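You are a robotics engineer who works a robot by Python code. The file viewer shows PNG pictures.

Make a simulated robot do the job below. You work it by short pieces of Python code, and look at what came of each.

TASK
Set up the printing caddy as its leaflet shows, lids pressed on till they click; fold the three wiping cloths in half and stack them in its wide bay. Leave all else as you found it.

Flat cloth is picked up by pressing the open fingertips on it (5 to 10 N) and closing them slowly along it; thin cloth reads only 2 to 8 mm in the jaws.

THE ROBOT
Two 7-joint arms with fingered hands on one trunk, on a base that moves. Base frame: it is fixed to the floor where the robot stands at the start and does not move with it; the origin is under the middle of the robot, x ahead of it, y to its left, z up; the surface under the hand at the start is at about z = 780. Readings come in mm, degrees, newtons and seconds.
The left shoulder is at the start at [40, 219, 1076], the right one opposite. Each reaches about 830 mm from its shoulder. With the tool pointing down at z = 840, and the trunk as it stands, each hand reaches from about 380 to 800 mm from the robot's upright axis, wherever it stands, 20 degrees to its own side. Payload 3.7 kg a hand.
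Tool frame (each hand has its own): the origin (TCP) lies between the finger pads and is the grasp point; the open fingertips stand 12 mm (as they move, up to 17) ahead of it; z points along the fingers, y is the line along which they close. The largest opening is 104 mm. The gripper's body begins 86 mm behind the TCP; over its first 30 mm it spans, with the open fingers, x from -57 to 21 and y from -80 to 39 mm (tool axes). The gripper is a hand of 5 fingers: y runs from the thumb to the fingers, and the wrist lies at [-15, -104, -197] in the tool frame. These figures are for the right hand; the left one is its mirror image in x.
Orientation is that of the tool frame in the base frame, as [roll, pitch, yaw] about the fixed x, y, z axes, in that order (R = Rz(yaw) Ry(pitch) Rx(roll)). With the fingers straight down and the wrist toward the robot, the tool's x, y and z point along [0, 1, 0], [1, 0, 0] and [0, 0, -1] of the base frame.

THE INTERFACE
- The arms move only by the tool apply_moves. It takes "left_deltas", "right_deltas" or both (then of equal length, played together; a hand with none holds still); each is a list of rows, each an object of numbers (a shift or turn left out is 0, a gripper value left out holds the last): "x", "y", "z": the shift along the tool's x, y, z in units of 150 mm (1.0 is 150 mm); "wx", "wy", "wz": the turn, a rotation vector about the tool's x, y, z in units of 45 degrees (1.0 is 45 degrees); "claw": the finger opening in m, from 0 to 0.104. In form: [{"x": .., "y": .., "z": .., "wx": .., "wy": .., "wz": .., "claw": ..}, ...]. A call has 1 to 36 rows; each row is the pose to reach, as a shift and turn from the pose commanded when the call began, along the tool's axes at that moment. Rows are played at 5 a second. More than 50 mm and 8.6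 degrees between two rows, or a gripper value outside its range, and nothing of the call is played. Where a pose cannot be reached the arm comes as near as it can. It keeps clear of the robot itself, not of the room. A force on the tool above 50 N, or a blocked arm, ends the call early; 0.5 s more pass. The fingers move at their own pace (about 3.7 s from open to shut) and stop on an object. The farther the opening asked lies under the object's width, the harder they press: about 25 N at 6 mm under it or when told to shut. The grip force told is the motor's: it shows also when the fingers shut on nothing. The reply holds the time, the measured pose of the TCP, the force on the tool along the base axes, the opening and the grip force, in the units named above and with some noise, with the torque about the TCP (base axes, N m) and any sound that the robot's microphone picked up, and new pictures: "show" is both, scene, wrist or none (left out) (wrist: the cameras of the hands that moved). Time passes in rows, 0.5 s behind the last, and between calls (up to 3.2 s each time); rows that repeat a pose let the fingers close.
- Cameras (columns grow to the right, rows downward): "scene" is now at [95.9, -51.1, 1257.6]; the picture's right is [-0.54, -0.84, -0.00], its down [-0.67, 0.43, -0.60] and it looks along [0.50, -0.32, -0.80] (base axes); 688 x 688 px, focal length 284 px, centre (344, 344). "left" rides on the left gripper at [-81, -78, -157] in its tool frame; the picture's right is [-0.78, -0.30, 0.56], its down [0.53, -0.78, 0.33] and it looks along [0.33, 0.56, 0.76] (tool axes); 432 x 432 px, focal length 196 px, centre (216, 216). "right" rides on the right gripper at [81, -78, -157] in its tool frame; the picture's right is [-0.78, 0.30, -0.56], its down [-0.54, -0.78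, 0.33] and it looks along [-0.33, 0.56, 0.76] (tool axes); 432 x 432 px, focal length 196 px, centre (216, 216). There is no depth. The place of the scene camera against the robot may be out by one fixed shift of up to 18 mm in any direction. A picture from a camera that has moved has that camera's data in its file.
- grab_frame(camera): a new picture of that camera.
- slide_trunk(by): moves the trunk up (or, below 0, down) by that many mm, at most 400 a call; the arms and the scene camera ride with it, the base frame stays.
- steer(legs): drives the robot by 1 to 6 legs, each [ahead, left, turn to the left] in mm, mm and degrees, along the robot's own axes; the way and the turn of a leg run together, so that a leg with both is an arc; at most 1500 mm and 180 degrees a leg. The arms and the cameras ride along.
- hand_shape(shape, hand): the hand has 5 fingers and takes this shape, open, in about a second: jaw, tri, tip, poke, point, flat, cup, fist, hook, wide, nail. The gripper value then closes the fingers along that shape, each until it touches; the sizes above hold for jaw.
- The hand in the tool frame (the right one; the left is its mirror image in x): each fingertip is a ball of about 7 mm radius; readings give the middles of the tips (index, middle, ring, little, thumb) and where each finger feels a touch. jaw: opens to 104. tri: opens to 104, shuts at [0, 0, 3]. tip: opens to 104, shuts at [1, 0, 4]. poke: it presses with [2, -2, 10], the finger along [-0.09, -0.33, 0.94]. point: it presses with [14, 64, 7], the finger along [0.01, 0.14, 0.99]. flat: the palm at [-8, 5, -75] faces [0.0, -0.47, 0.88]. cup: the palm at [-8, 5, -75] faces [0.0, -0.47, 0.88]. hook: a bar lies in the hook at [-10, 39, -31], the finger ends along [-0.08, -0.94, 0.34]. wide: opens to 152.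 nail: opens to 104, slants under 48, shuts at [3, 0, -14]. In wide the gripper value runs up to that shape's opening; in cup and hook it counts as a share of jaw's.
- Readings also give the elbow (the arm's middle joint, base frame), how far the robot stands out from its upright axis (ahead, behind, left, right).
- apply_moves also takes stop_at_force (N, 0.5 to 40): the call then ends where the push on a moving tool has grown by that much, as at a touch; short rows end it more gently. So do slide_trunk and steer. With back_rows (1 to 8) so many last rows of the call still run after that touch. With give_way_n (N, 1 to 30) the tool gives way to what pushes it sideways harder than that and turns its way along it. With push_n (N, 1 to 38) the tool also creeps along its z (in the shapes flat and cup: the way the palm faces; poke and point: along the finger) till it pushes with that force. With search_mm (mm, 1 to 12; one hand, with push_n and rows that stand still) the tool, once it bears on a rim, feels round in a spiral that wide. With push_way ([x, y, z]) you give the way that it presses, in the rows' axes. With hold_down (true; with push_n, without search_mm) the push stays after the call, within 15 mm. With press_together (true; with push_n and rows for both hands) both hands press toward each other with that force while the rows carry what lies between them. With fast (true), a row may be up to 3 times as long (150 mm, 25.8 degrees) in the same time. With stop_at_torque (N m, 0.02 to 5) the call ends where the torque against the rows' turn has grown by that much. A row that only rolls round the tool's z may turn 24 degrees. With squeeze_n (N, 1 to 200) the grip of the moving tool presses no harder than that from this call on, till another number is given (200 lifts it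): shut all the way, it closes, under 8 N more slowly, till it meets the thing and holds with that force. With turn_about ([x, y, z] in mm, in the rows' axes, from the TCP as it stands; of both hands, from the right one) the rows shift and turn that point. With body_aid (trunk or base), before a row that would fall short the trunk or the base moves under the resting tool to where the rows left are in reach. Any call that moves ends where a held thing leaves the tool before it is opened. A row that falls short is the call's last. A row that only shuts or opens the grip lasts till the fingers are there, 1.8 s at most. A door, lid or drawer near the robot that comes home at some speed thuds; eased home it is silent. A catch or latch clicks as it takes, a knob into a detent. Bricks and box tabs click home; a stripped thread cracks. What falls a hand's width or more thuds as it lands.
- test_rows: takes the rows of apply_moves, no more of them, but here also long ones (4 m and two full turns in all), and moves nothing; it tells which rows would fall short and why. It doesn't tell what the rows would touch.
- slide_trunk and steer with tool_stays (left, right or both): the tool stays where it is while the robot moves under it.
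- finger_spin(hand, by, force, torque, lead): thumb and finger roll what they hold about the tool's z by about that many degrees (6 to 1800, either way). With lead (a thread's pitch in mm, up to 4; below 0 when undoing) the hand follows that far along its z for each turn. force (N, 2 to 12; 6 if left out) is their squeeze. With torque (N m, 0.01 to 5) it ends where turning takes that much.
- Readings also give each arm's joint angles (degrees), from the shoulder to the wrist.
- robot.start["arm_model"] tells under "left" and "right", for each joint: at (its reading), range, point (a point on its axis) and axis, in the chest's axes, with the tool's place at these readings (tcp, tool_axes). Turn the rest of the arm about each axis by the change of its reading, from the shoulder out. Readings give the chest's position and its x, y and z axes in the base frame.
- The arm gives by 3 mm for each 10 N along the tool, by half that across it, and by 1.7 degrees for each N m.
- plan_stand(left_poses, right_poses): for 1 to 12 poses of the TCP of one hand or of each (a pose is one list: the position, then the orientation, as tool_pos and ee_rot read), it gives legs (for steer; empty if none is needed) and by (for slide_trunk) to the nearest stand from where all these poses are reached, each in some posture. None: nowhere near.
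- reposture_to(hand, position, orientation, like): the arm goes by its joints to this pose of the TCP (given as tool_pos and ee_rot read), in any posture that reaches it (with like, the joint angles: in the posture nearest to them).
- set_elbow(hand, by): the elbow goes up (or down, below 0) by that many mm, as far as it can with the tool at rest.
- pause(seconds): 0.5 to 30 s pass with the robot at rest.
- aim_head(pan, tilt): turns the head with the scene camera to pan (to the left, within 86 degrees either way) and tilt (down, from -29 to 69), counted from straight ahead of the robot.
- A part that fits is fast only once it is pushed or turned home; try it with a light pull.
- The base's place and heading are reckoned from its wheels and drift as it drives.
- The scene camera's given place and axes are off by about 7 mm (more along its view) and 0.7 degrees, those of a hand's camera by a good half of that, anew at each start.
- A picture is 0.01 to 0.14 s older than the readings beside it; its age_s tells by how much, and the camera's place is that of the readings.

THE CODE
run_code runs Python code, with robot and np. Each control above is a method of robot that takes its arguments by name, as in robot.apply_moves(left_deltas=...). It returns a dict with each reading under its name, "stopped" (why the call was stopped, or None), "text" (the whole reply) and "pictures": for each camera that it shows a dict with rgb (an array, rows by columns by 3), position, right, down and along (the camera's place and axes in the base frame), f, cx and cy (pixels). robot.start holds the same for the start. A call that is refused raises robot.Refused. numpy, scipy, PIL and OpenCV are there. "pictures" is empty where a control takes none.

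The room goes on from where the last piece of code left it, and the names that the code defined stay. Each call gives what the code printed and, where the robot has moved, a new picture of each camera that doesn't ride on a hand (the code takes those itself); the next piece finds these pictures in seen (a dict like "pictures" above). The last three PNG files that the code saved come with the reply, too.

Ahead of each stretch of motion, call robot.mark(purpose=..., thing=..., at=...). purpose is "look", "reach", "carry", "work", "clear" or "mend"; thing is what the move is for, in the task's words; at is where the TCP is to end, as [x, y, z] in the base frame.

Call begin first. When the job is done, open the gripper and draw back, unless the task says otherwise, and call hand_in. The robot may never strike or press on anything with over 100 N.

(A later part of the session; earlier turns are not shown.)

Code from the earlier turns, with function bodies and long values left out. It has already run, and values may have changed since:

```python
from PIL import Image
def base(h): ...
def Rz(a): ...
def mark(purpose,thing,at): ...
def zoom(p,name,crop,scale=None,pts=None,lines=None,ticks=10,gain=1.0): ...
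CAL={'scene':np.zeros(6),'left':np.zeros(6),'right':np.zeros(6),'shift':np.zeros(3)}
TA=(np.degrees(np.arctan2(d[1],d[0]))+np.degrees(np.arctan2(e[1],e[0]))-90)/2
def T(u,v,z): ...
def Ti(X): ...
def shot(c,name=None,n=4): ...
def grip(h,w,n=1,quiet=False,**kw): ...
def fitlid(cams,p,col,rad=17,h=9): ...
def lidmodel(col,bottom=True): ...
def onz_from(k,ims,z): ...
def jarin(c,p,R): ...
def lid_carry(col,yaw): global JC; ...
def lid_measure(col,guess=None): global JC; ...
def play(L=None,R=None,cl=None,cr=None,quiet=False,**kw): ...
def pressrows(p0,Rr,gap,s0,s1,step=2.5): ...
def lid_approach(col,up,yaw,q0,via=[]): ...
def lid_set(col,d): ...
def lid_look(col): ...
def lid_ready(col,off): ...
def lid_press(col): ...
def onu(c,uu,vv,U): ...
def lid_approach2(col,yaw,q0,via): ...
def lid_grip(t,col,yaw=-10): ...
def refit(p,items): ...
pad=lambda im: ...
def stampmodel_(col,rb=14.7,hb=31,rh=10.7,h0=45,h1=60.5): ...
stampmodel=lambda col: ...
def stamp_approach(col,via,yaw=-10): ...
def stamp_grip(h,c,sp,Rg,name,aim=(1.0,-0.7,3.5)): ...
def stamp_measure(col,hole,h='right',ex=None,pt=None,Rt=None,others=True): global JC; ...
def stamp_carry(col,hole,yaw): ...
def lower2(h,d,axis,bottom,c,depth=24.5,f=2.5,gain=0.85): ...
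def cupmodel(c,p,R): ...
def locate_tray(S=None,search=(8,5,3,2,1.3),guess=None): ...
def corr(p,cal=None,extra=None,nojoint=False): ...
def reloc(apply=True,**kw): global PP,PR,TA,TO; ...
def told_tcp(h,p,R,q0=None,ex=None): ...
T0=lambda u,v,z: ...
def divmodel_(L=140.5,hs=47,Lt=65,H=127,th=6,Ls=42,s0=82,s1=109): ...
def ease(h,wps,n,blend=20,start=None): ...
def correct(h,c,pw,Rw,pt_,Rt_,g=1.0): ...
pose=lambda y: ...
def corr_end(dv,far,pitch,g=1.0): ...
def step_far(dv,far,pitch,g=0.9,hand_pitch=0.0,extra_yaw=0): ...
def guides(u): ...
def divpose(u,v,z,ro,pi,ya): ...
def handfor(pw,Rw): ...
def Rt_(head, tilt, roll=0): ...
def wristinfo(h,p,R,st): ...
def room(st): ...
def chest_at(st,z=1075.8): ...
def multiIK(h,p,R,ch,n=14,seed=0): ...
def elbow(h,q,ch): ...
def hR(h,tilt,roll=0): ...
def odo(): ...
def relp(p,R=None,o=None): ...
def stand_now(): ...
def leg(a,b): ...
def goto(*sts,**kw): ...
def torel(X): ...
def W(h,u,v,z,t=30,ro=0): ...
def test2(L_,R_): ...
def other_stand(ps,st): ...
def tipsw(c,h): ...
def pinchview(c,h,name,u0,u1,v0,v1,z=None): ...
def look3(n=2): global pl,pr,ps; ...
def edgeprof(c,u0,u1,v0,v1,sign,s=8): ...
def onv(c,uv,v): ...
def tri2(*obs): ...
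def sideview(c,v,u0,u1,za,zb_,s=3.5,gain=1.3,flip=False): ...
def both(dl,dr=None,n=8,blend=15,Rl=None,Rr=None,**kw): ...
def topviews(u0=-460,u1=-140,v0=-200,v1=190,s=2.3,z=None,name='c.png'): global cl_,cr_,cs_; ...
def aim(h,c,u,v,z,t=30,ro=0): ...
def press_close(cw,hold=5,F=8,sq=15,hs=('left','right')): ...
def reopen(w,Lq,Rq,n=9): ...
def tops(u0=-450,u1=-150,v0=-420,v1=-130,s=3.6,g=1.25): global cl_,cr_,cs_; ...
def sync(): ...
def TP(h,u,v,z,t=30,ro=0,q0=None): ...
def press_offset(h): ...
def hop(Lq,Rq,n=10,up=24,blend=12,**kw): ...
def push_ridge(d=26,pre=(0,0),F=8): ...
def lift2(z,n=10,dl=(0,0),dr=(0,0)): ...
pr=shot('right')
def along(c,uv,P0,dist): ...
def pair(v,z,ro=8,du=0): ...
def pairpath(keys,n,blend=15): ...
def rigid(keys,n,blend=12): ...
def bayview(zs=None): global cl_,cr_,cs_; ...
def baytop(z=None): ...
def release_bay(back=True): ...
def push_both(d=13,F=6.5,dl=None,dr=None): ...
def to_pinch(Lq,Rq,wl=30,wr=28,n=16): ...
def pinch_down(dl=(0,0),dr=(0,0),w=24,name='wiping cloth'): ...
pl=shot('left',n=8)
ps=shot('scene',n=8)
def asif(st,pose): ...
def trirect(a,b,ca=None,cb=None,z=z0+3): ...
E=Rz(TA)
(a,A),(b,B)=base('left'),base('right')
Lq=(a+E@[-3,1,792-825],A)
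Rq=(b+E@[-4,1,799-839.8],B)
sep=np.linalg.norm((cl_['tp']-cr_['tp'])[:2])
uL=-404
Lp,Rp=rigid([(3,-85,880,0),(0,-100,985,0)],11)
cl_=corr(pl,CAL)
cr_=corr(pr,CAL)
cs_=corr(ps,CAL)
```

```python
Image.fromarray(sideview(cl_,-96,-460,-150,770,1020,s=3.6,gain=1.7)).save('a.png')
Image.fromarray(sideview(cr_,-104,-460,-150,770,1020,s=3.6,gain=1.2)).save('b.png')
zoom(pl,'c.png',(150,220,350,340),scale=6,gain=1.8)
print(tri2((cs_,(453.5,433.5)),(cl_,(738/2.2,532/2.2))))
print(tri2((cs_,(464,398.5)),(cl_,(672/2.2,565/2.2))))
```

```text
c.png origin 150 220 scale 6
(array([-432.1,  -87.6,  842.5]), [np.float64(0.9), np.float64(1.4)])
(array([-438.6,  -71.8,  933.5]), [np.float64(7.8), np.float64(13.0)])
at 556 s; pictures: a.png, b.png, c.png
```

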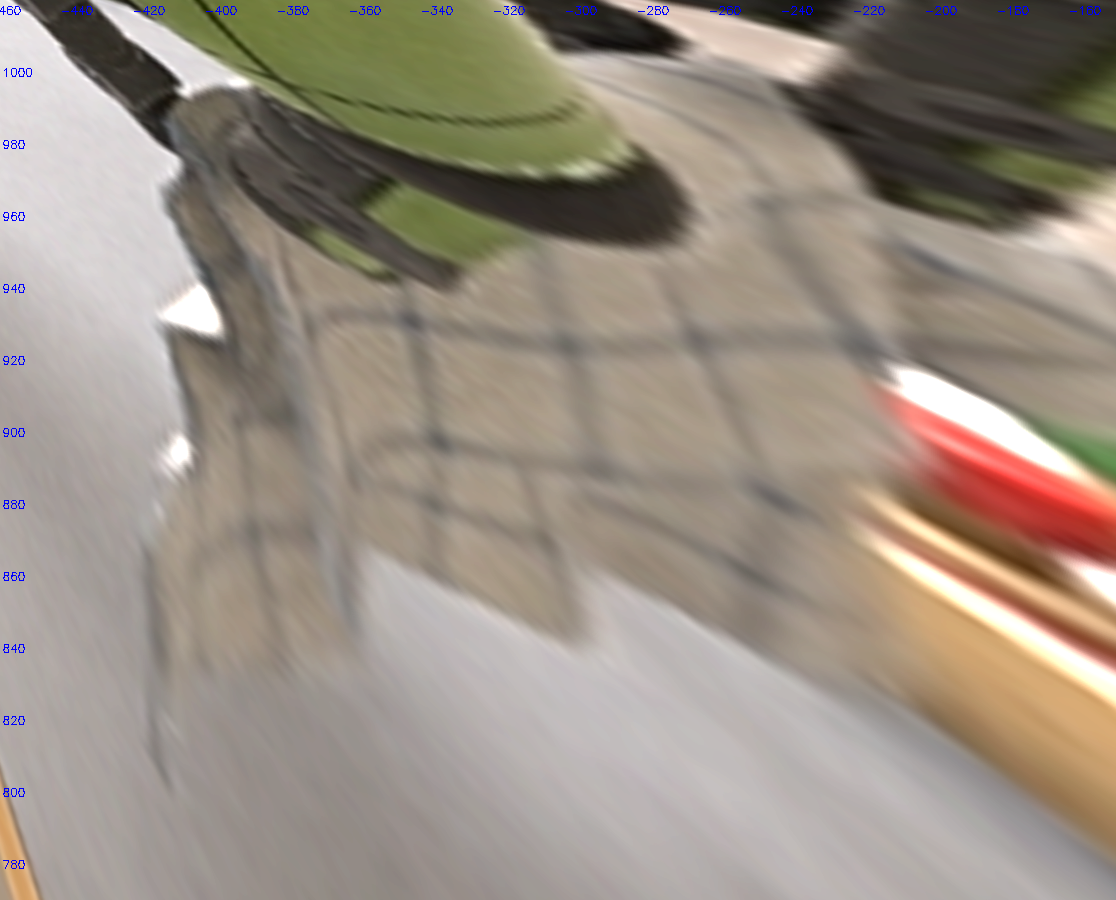

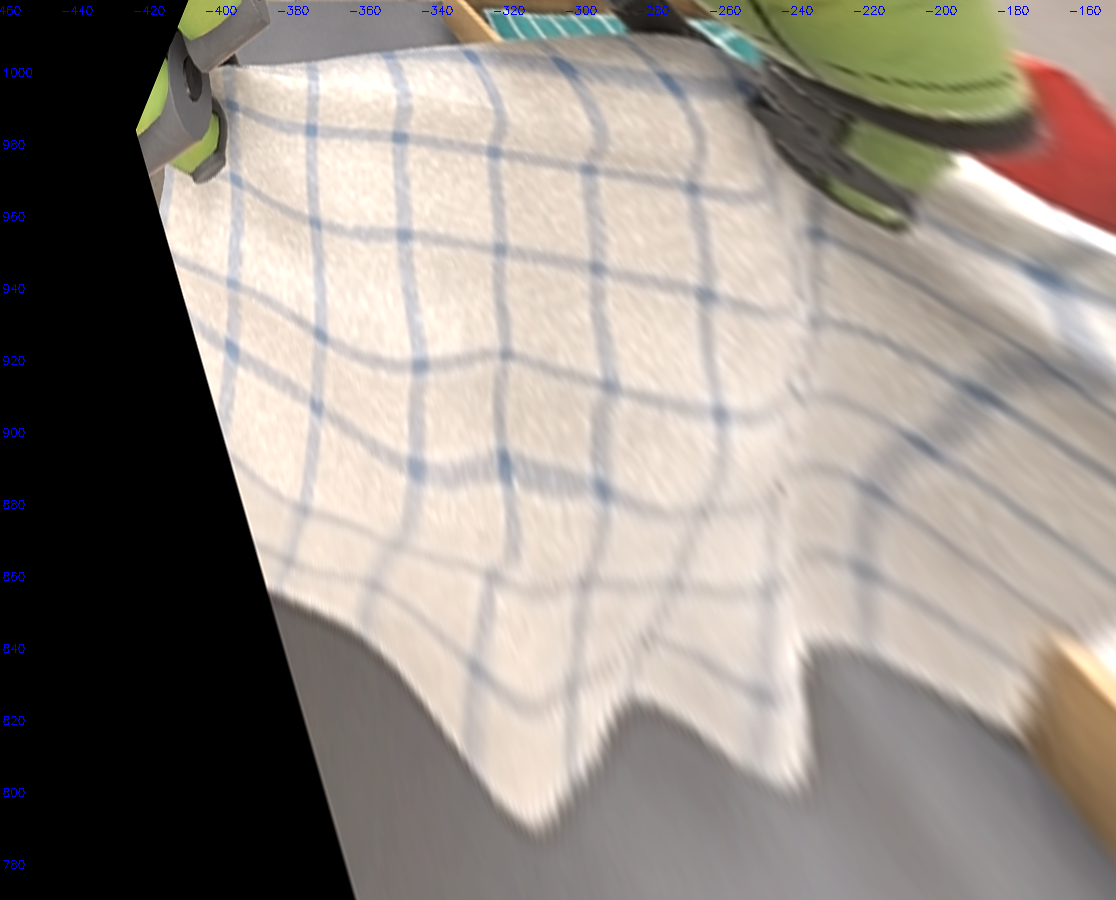

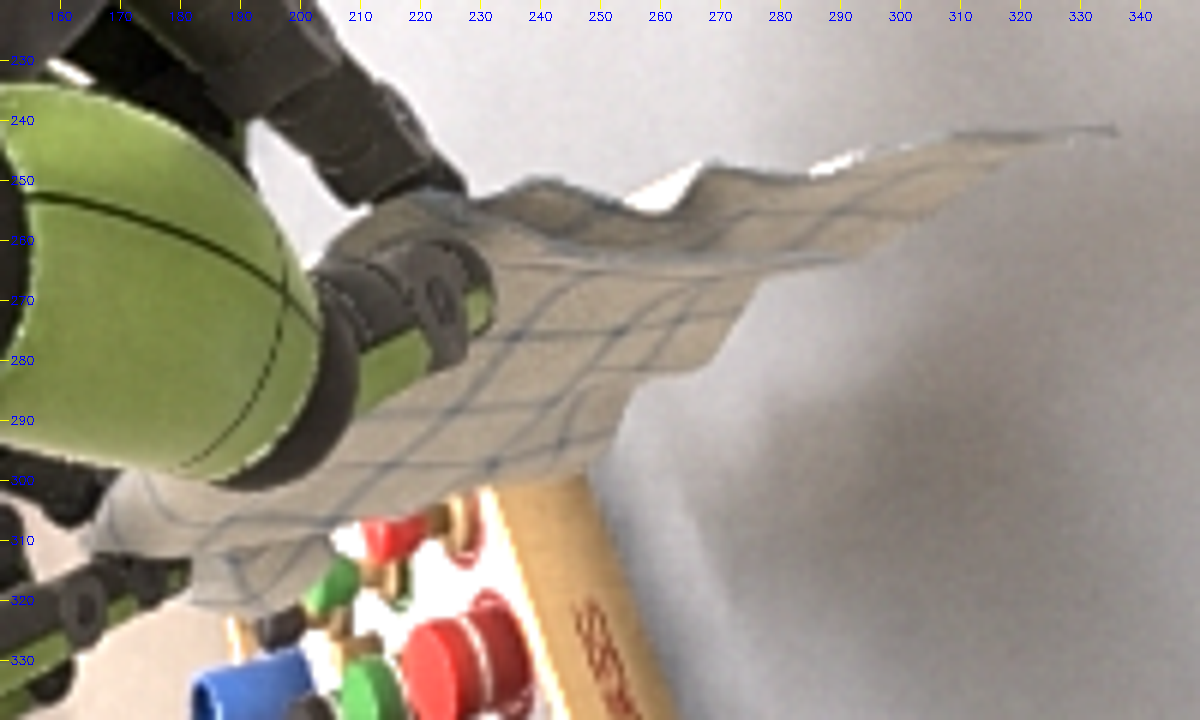

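```python
print(Ti(cl_['position']),Ti(cr_['position']),Ti(cs_['position']))
print(tri2((cs_,(464,398.5)),(cl_,(292,263))))
pl=shot('left',n=8); cl_=corr(pl,CAL)
im=zoom(pl,None,(170,235,310,330),scale=9,gain=1.0)
g=im.astype(float); g=np.clip((g-60)*2.6,0,255).astype(np.uint8); Image.fromarray(g).save('a.png')
for uv in [(237,276),(253,275),(224,288.5),(240,287.5),(214.5,297.5),(231,297.5),(204.5,306.5)]:
    print(uv,[np.round(onv(cl_,uv,v)) for v in (-92,-82,-72)])
```

```text
[-549.5  -23.8 1078.1] [-391.6 -177.2 1082.5] [-685.8  -20.3 1275.5]
(array([-380.2,  -88. ,  868.1]), [np.float64(1.6), np.float64(2.0)])
(237, 276) [array([-357.,  -92.,  937.]), array([-385.,  -82.,  958.]), array([-413.,  -72.,  979.])]
(253, 275) [array([-351.,  -92.,  909.]), array([-380.,  -82.,  934.]), array([-409.,  -72.,  958.])]
(224, 288.5) [array([-317.,  -92.,  936.]), array([-351.,  -82.,  957.]), array([-385.,  -72.,  978.])]
(240, 287.5) [array([-308.,  -92.,  904.]), array([-343.,  -82.,  929.]), array([-379.,  -72.,  955.])]
(214.5, 297.5) [array([-283.,  -92.,  935.]), array([-322.,  -82.,  956.]), array([-361.,  -72.,  977.])]
(231, 297.5) [array([-263.,  -92.,  895.]), array([-305.,  -82.,  922.]), array([-347.,  -72.,  949.])]
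(204.5, 306.5) [array([-243.,  -92.,  935.]), array([-288.,  -82.,  956.]), array([-333.,  -72.,  977.])]
at 556 s; pictures: a.png
```

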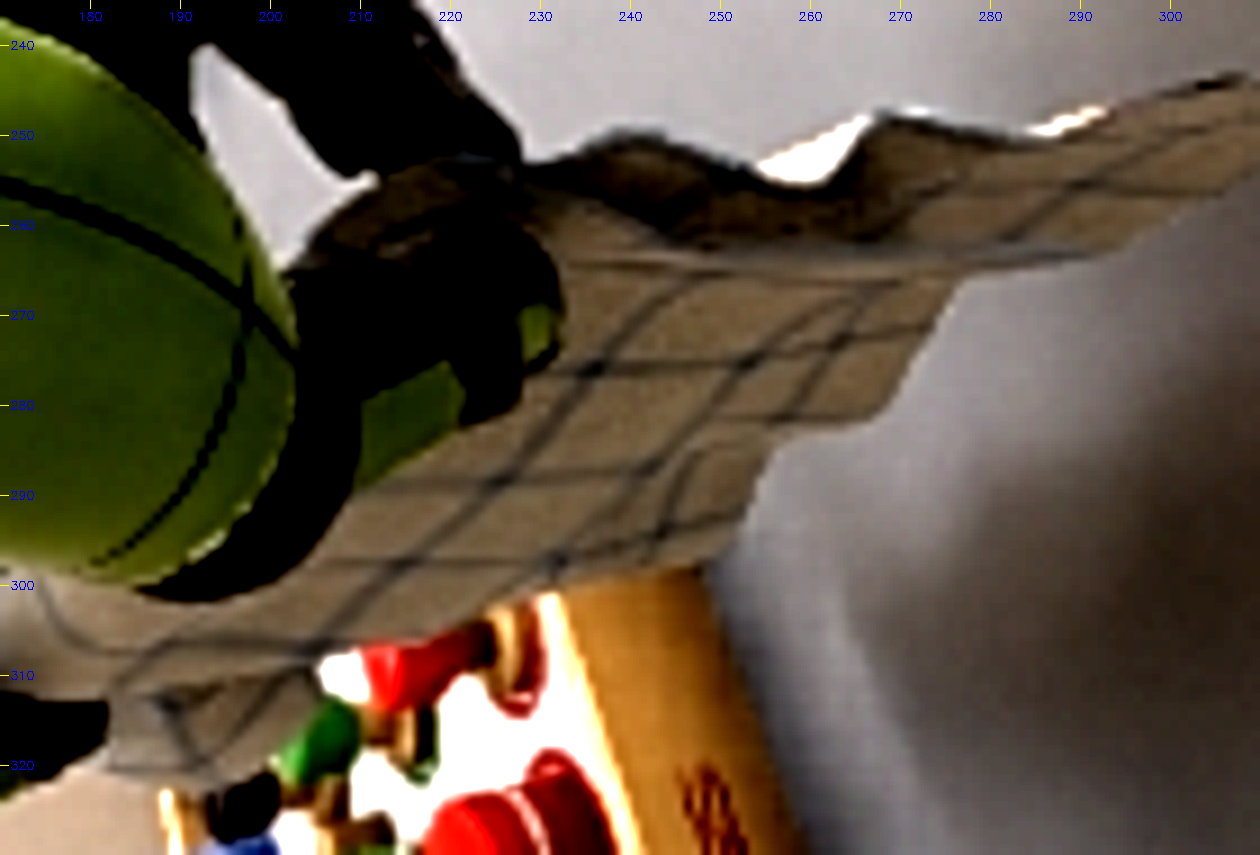

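```python
mark('work','white wiping cloth',T(uL,22,843))
Lp,Rp=rigid([(1,-128,960,0),(2,-122,941,0),(2,-96,926,0),(2,-56,901,0),(2,-12,865,0),(2,22,844,0)],18,blend=10)
print(np.round([Ti(p) for p,_ in Lp])[:,1:].T); 
r=test2(Lp,Rp)
if 'every row is in reach' in r['text']:
    r=play(L=Lp,R=Rp); sync(); tops(-460,-140,-200,90,s=3.2)
    zoom(pl,'a.png',(150,100,380,360),scale=4,gain=1.5)
```

```text
[[-104. -110. -118. -126. -124. -114. -100.  -86.  -73.  -60.  -48.  -35.  -23.  -11.    1.   10.   17.   21.]
 [ 984.  979.  971.  961.  948.  938.  930.  921.  913.  905.  896.  886.  876.  866.  859.  853.  849.  846.]]
every row is in reach
left fingertips at the last pose, as now bent (base frame): [[239.0, 193.0, 843.0], [218.0, 201.0, 902.0], [228.0, 201.0, 916.0], [236.0, 200.0, 926.0], [243.0, 207.0, 844.0]]
right fingertips at the last pose, as now bent (base frame): [[406.0, 172.0, 835.0], [381.0, 167.0, 896.0], [391.0, 164.0, 910.0], [399.0, 161.0, 920.0], [404.0, 158.0, 837.0]]
t 559.9 stopped: None
  left [239.3, 195.3, 846.4] [179.7, -30.5, -9.8] F [0.0, 0.0, 0.3] M [0.03, -0.01, 0.02] w 0.0 gf 15.0 q [93, 29, -103, 118, 68, -34, -20]
  right [402.4, 165.3, 840.2] [-179.7, 29.8, 169.4] F [-0.5, -0.1, 0.3] M [-0.01, -0.06, 0.0] w 0.0 gf 15.1 q [78, 46, -85, 107, 56, -49, -9]
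left tcp [-403.    22.6  843.5] tips [array([-402.7,   21.6,  839.4]), array([-401.2,   35.4,  841.4])]
right tcp [-239.8   20.7  843.4] tips [array([-238.8,   27.8,  839.2]), array([-238.3,   14.4,  839.9])]
a.png origin 150 100 scale 4
at 560 s; pictures: scene, b.png, c.png, a.png
```

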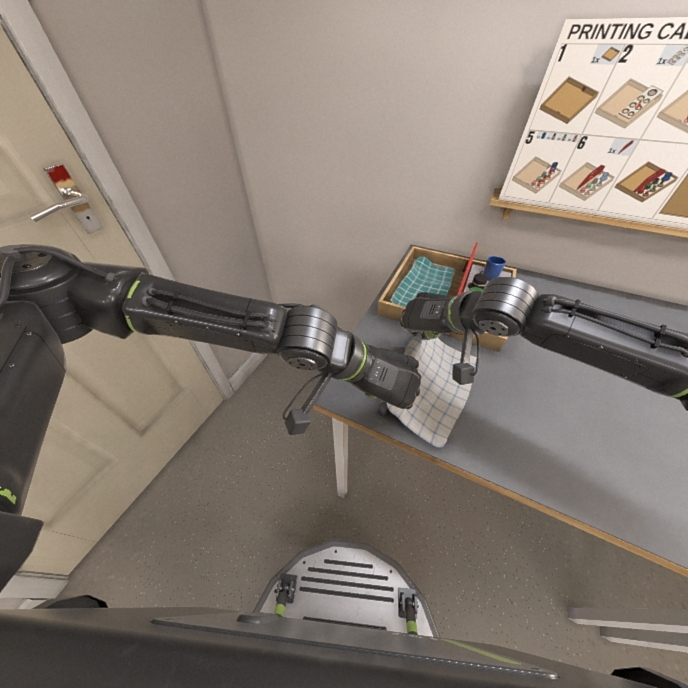

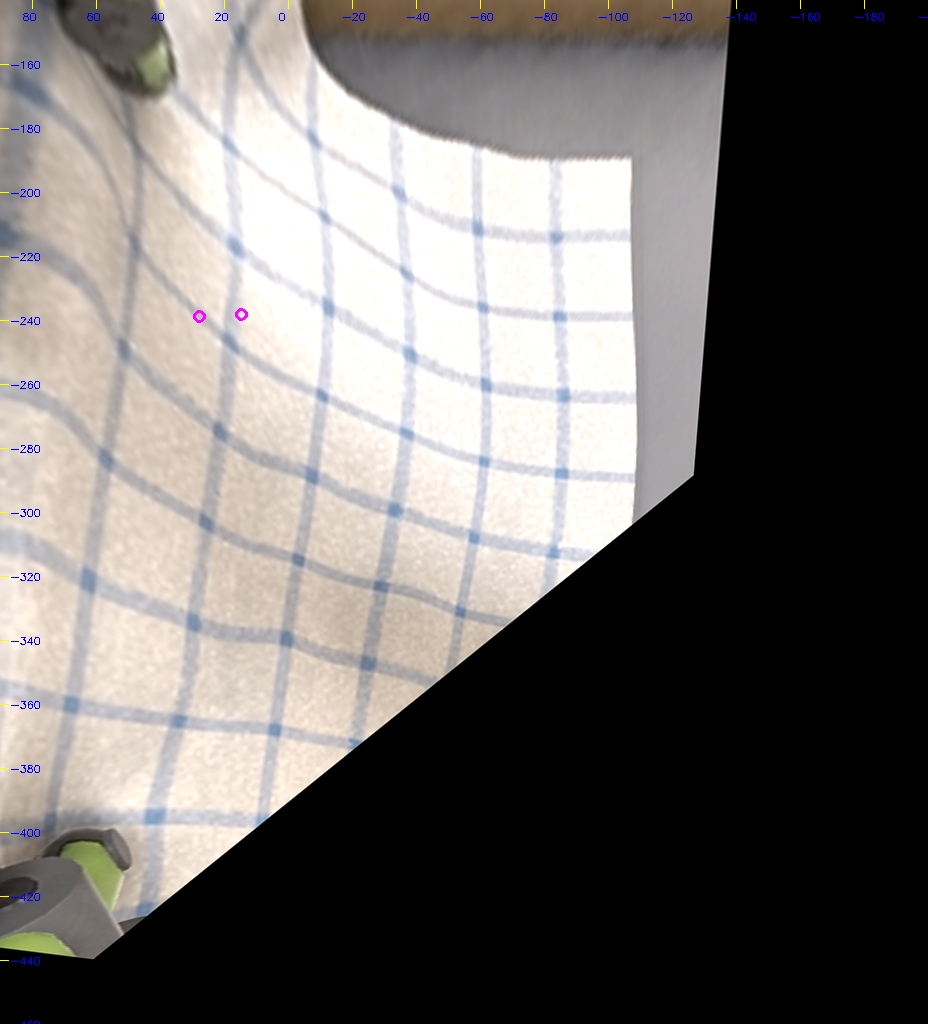

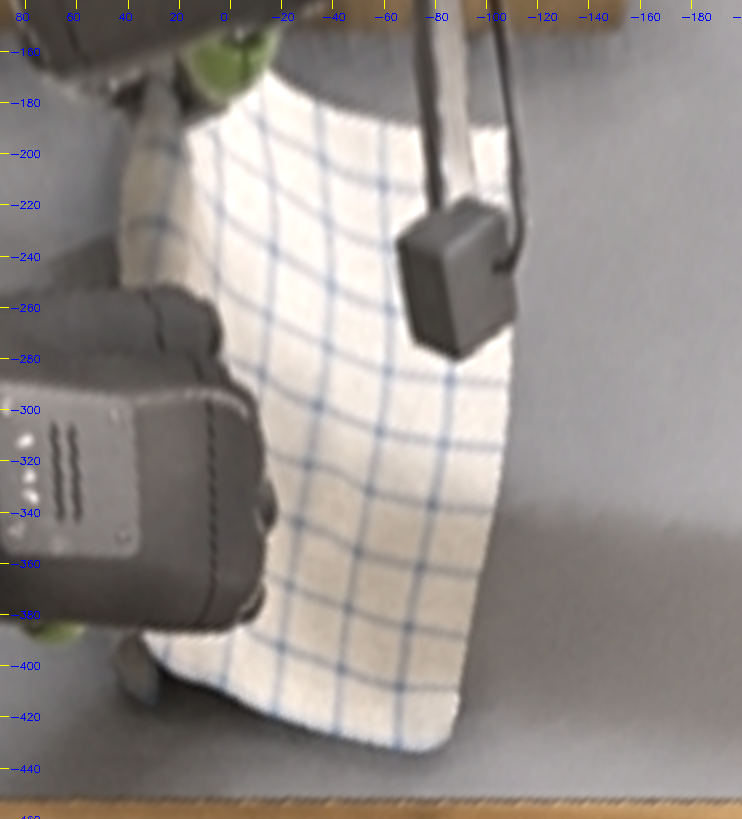

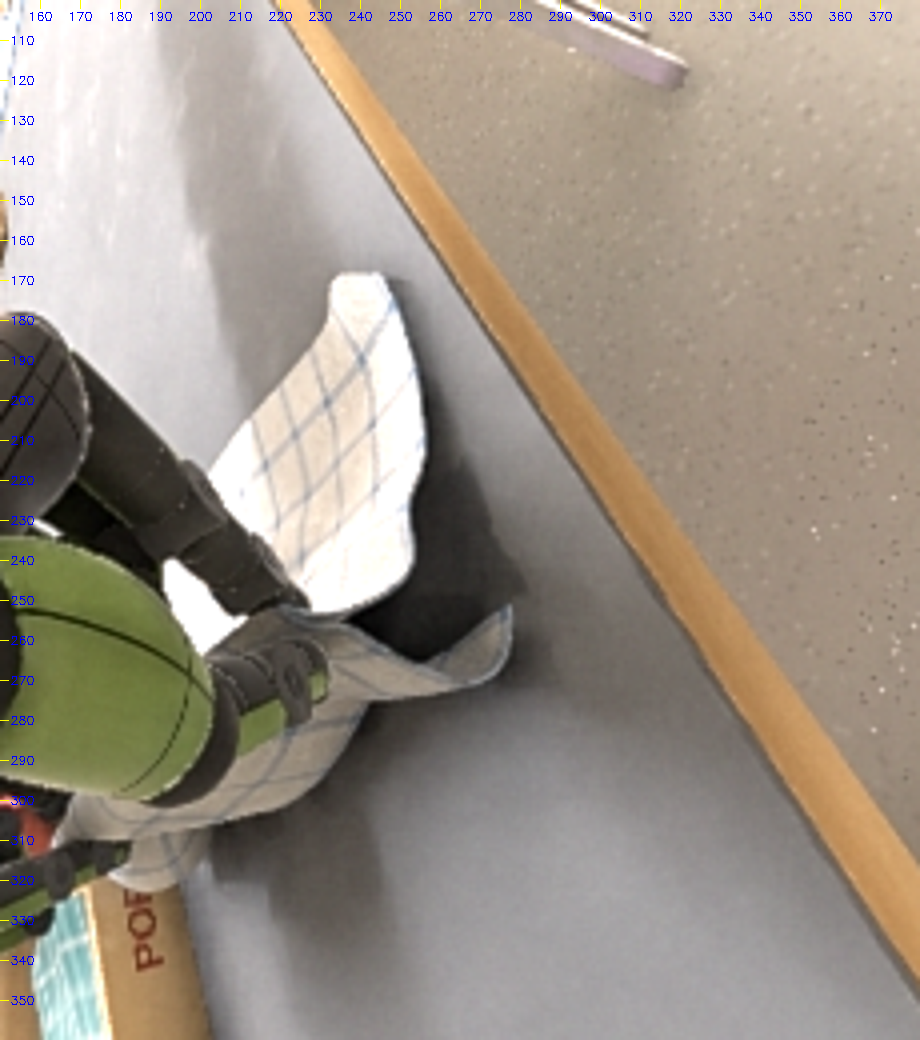

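```python
mark('work','white wiping cloth',T(uL,-20,800))
Lp,Rp=rigid([(2,6,832,0),(2,-12,816,0),(2,-20,800,0)],8,blend=6)
r=play(L=Lp,R=Rp); sync(); tops(-460,-140,-200,90,s=3.2)
zoom(pl,'a.png',(150,100,380,360),scale=4,gain=1.5);
```

```text
t 562.0 stopped: None
  left [231.9, 152.8, 803.0] [-180.0, -30.3, -10.3] F [0.5, 0.4, 1.4] M [0.05, 0.04, -0.01] w 0.0 gf 14.7 q [85, 21, -103, 114, 56, -36, -12]
  right [395.6, 123.8, 796.6] [-179.5, 30.4, 170.0] F [-0.5, -0.1, 1.2] M [-0.02, -0.08, -0.01] w 0.0 gf 15.1 q [72, 52, -86, 108, 53, -42, -12]
left tcp [-403.3  -20.6  798.8] tips [array([-403. ,  -21.6,  794.7]), array([-401.5,   -7.8,  796.8])]
right tcp [-238.9  -20.9  800.1] tips [array([-238. ,  -13.8,  795.8]), array([-237.4,  -27.2,  796.6])]
a.png origin 150 100 scale 4
at 562 s; pictures: scene, b.png, c.png, a.png
```

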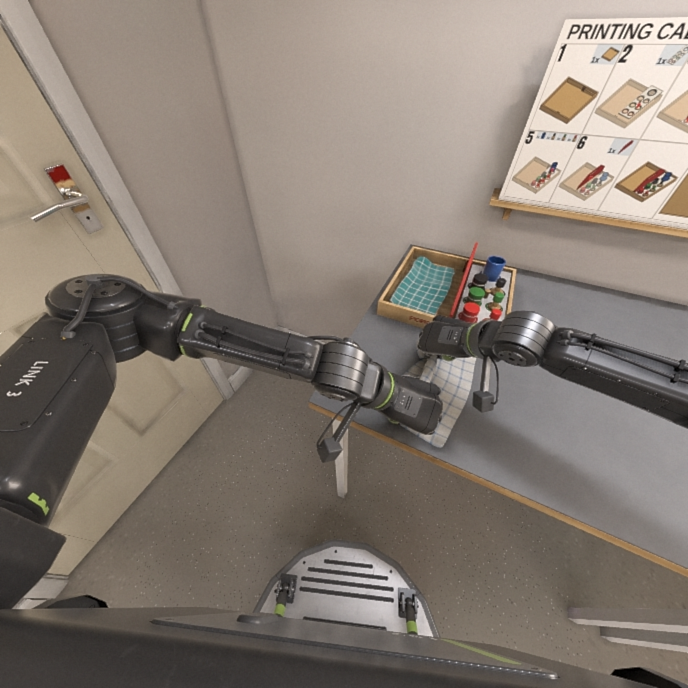

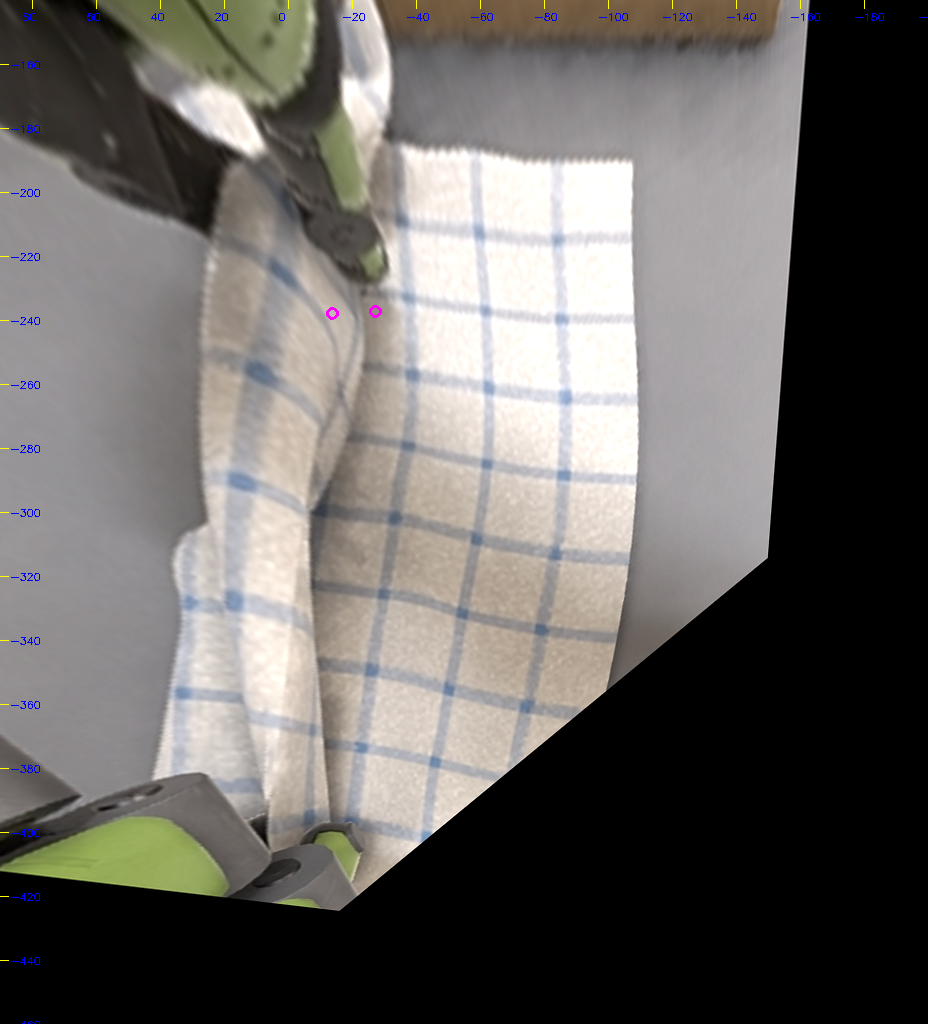

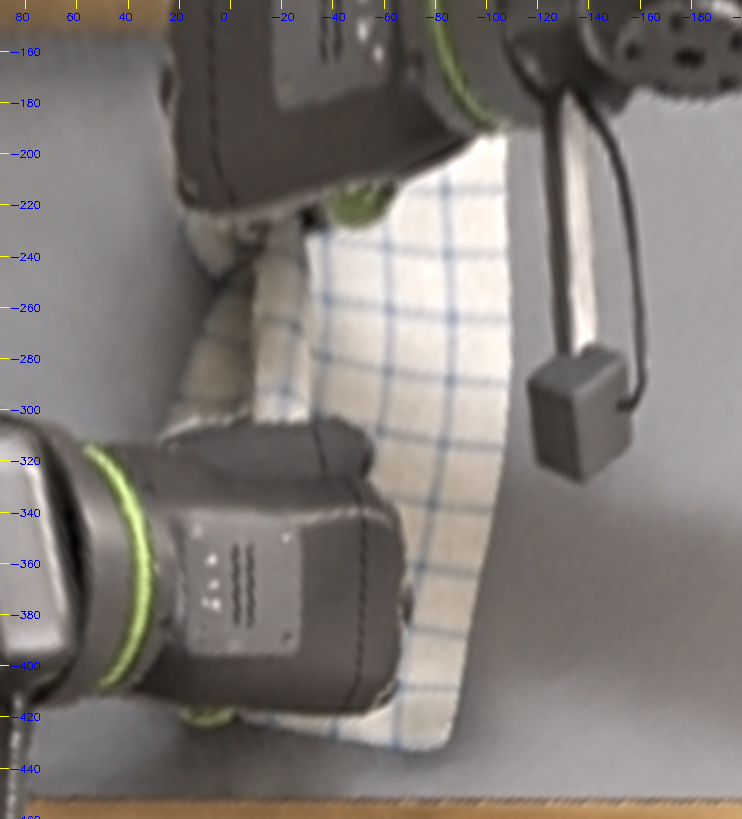

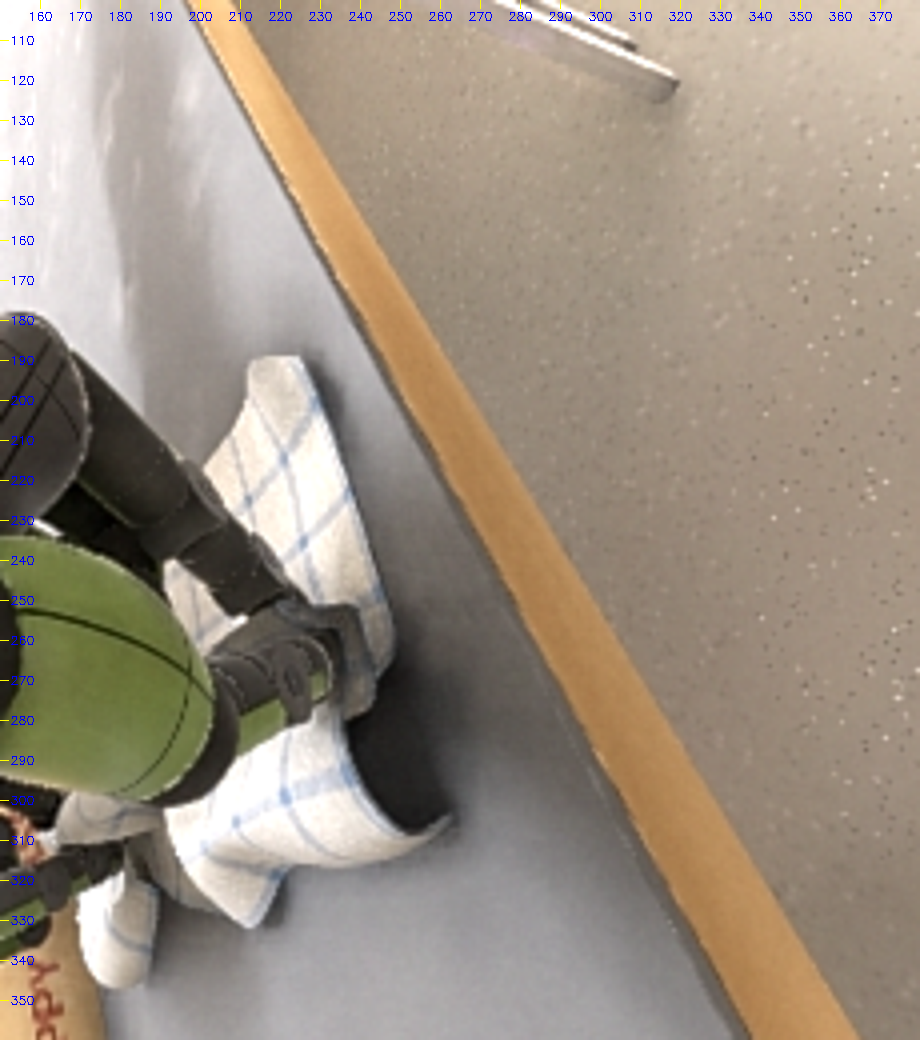

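```python
sync()
Lq=TP('left',-345,85,838); Rq=TP('right',-325,-135,838)
(a,A),(b,B)=base('left'),base('right')
Lp=ease('left',[(a+E@[0,4,42],A),(T(-395,62,852),Lq[1]),Lq],12,blend=18)
Rp=ease('right',[(b+E@[0,0,42],B),(T(-250,-100,846),Rq[1]),Rq],12,blend=18)
r=test2(Lp,Rp)
mark('reach','white wiping cloth',Lq[0])
grip('both',40,quiet=True,squeeze_n=15)
r=play(L=Lp,R=Rp,cl=[50,60,70]+[104]*9,cr=[50,60,70]+[104]*9); sync()
tops(-460,-140,-150,110,s=3.3)
```

```text
every row is in reach
left fingertips at the last pose, as now bent (base frame): [[306.0, 246.0, 836.0], [286.0, 254.0, 895.0], [296.0, 253.0, 909.0], [304.0, 253.0, 920.0], [310.0, 259.0, 837.0]]
right fingertips at the last pose, as now bent (base frame): [[293.0, 32.0, 831.0], [269.0, 27.0, 891.0], [279.0, 24.0, 905.0], [286.0, 21.0, 915.0], [291.0, 18.0, 832.0]]
t 566.1 stopped: None
  left [306.8, 247.2, 840.2] [-180.0, -30.2, -9.9] F [-0.2, -0.2, 0.0] M [0.03, -0.02, 0.03] w 103.5 gf 0.1 q [92, 32, -104, 104, 94, -31, -52]
  right [290.0, 26.0, 835.6] [179.9, 29.6, 169.9] F [-0.4, 0.0, 0.2] M [0.0, -0.05, -0.01] w 103.4 gf 0.0 q [71, 80, -84, 134, 59, -40, -15]
left tcp [-345.7   85.6  837.1] tips [array([-344. ,   28. ,  834.7]), array([-344.4,  145.9,  835.2])]
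right tcp [-326.1 -135.4  838.6] tips [array([-325. ,  -77.4,  836.2]), array([-324.5, -194.8,  836.1])]
at 566 s; pictures: scene, a.png, b.png, c.png
```

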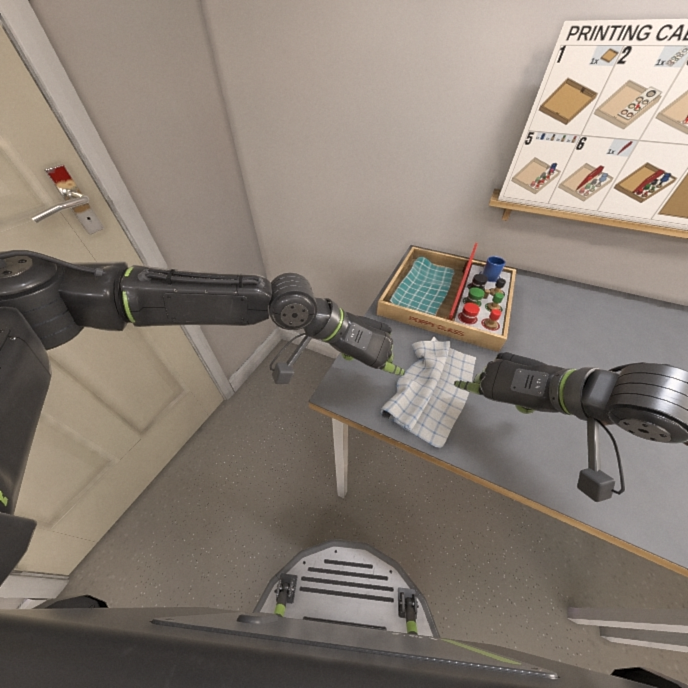

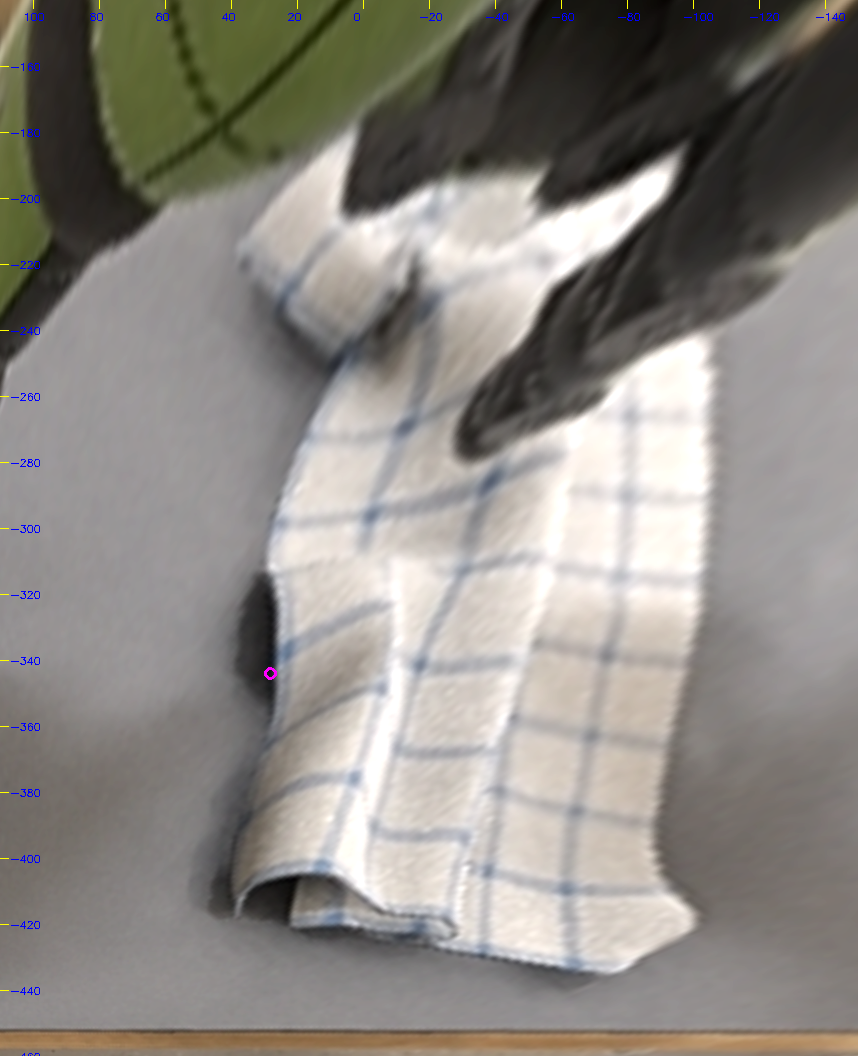

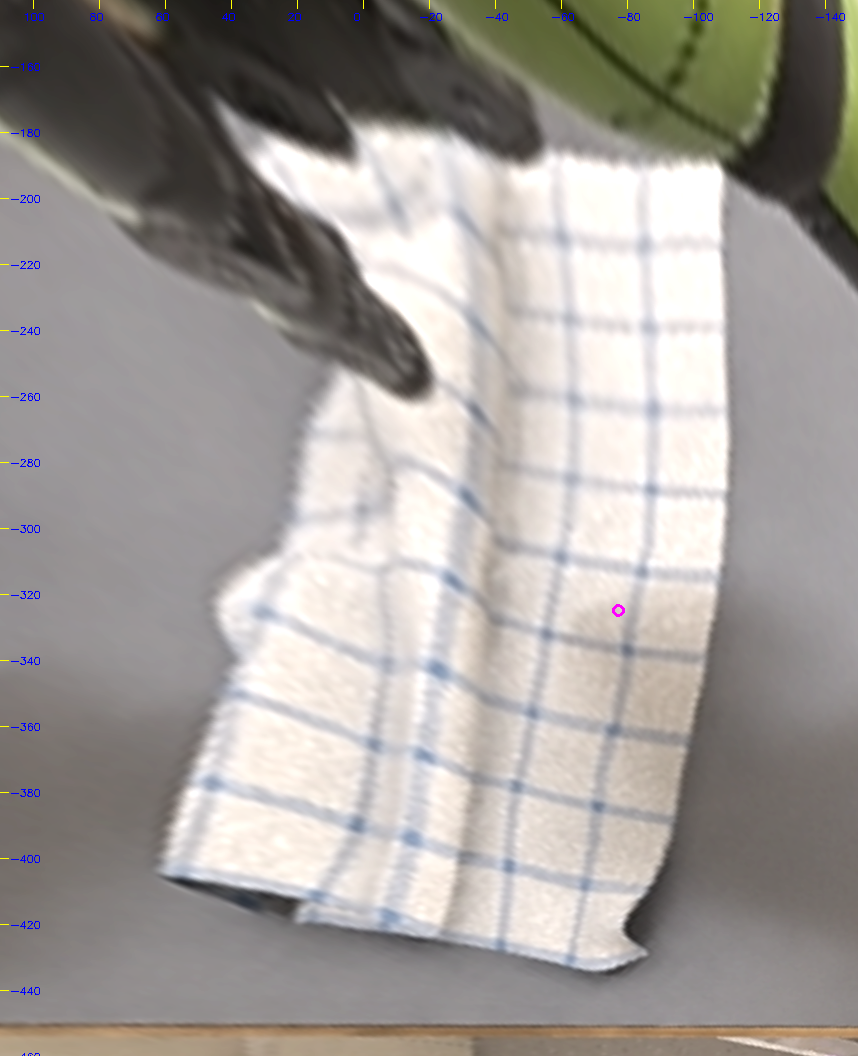

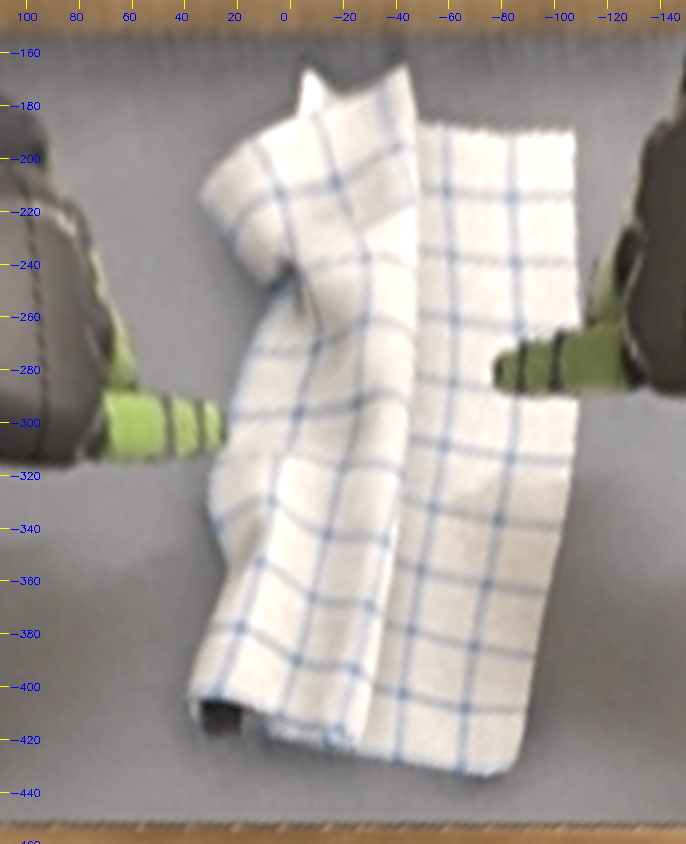

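```python
Lq=TP('left',-291,71.5,792); Rq=TP('right',-292,-146,792)
Lp=ease('left',[(T(-296,73,822),Lq[1]),Lq],7,blend=15); Rp=ease('right',[(T(-295,-145,822),Rq[1]),Rq],7,blend=15)
Re=TP('right',-292,-256,792)
r=test2(Lp+[Lq],Rp+[Re])
mark('reach','white wiping cloth',Lq[0])
r=play(L=Lp,R=Rp); sync(); tops(-460,-140,-150,110,s=3.3)
```

```text
every row is in reach
left fingertips at the last pose, as now bent (base frame): [[349.0, 166.0, 794.0], [343.0, 230.0, 840.0], [353.0, 232.0, 856.0], [359.0, 232.0, 867.0], [369.0, 282.0, 793.0]]
right fingertips at the last pose, as now bent (base frame): [[312.0, -44.0, 786.0], [283.0, -101.0, 835.0], [292.0, -106.0, 850.0], [298.0, -108.0, 861.0], [289.0, -160.0, 788.0]]
t 567.9 stopped: None
  left [357.4, 223.3, 794.3] [-180.0, -30.2, -9.8] F [-0.3, -0.2, 0.3] M [0.05, -0.03, 0.05] w 103.5 gf 0.0 q [85, 23, -102, 88, 100, -30, -64]
  right [319.7, 8.5, 787.8] [-179.4, 29.7, 169.7] F [-0.6, -0.1, 0.3] M [0.0, -0.08, -0.01] w 103.4 gf 0.0 q [68, 78, -90, 124, 56, -32, -19]
left tcp [-291.7   71.1  791. ] tips [array([-290.1,   13.5,  788.6]), array([-290.4,  131.4,  789.2])]
right tcp [-293.2 -147.1  791.4] tips [array([-291.6,  -89.1,  788.5]), array([-292.1, -206.5,  789.3])]
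at 568 s; pictures: scene, a.png, b.png, c.png
```

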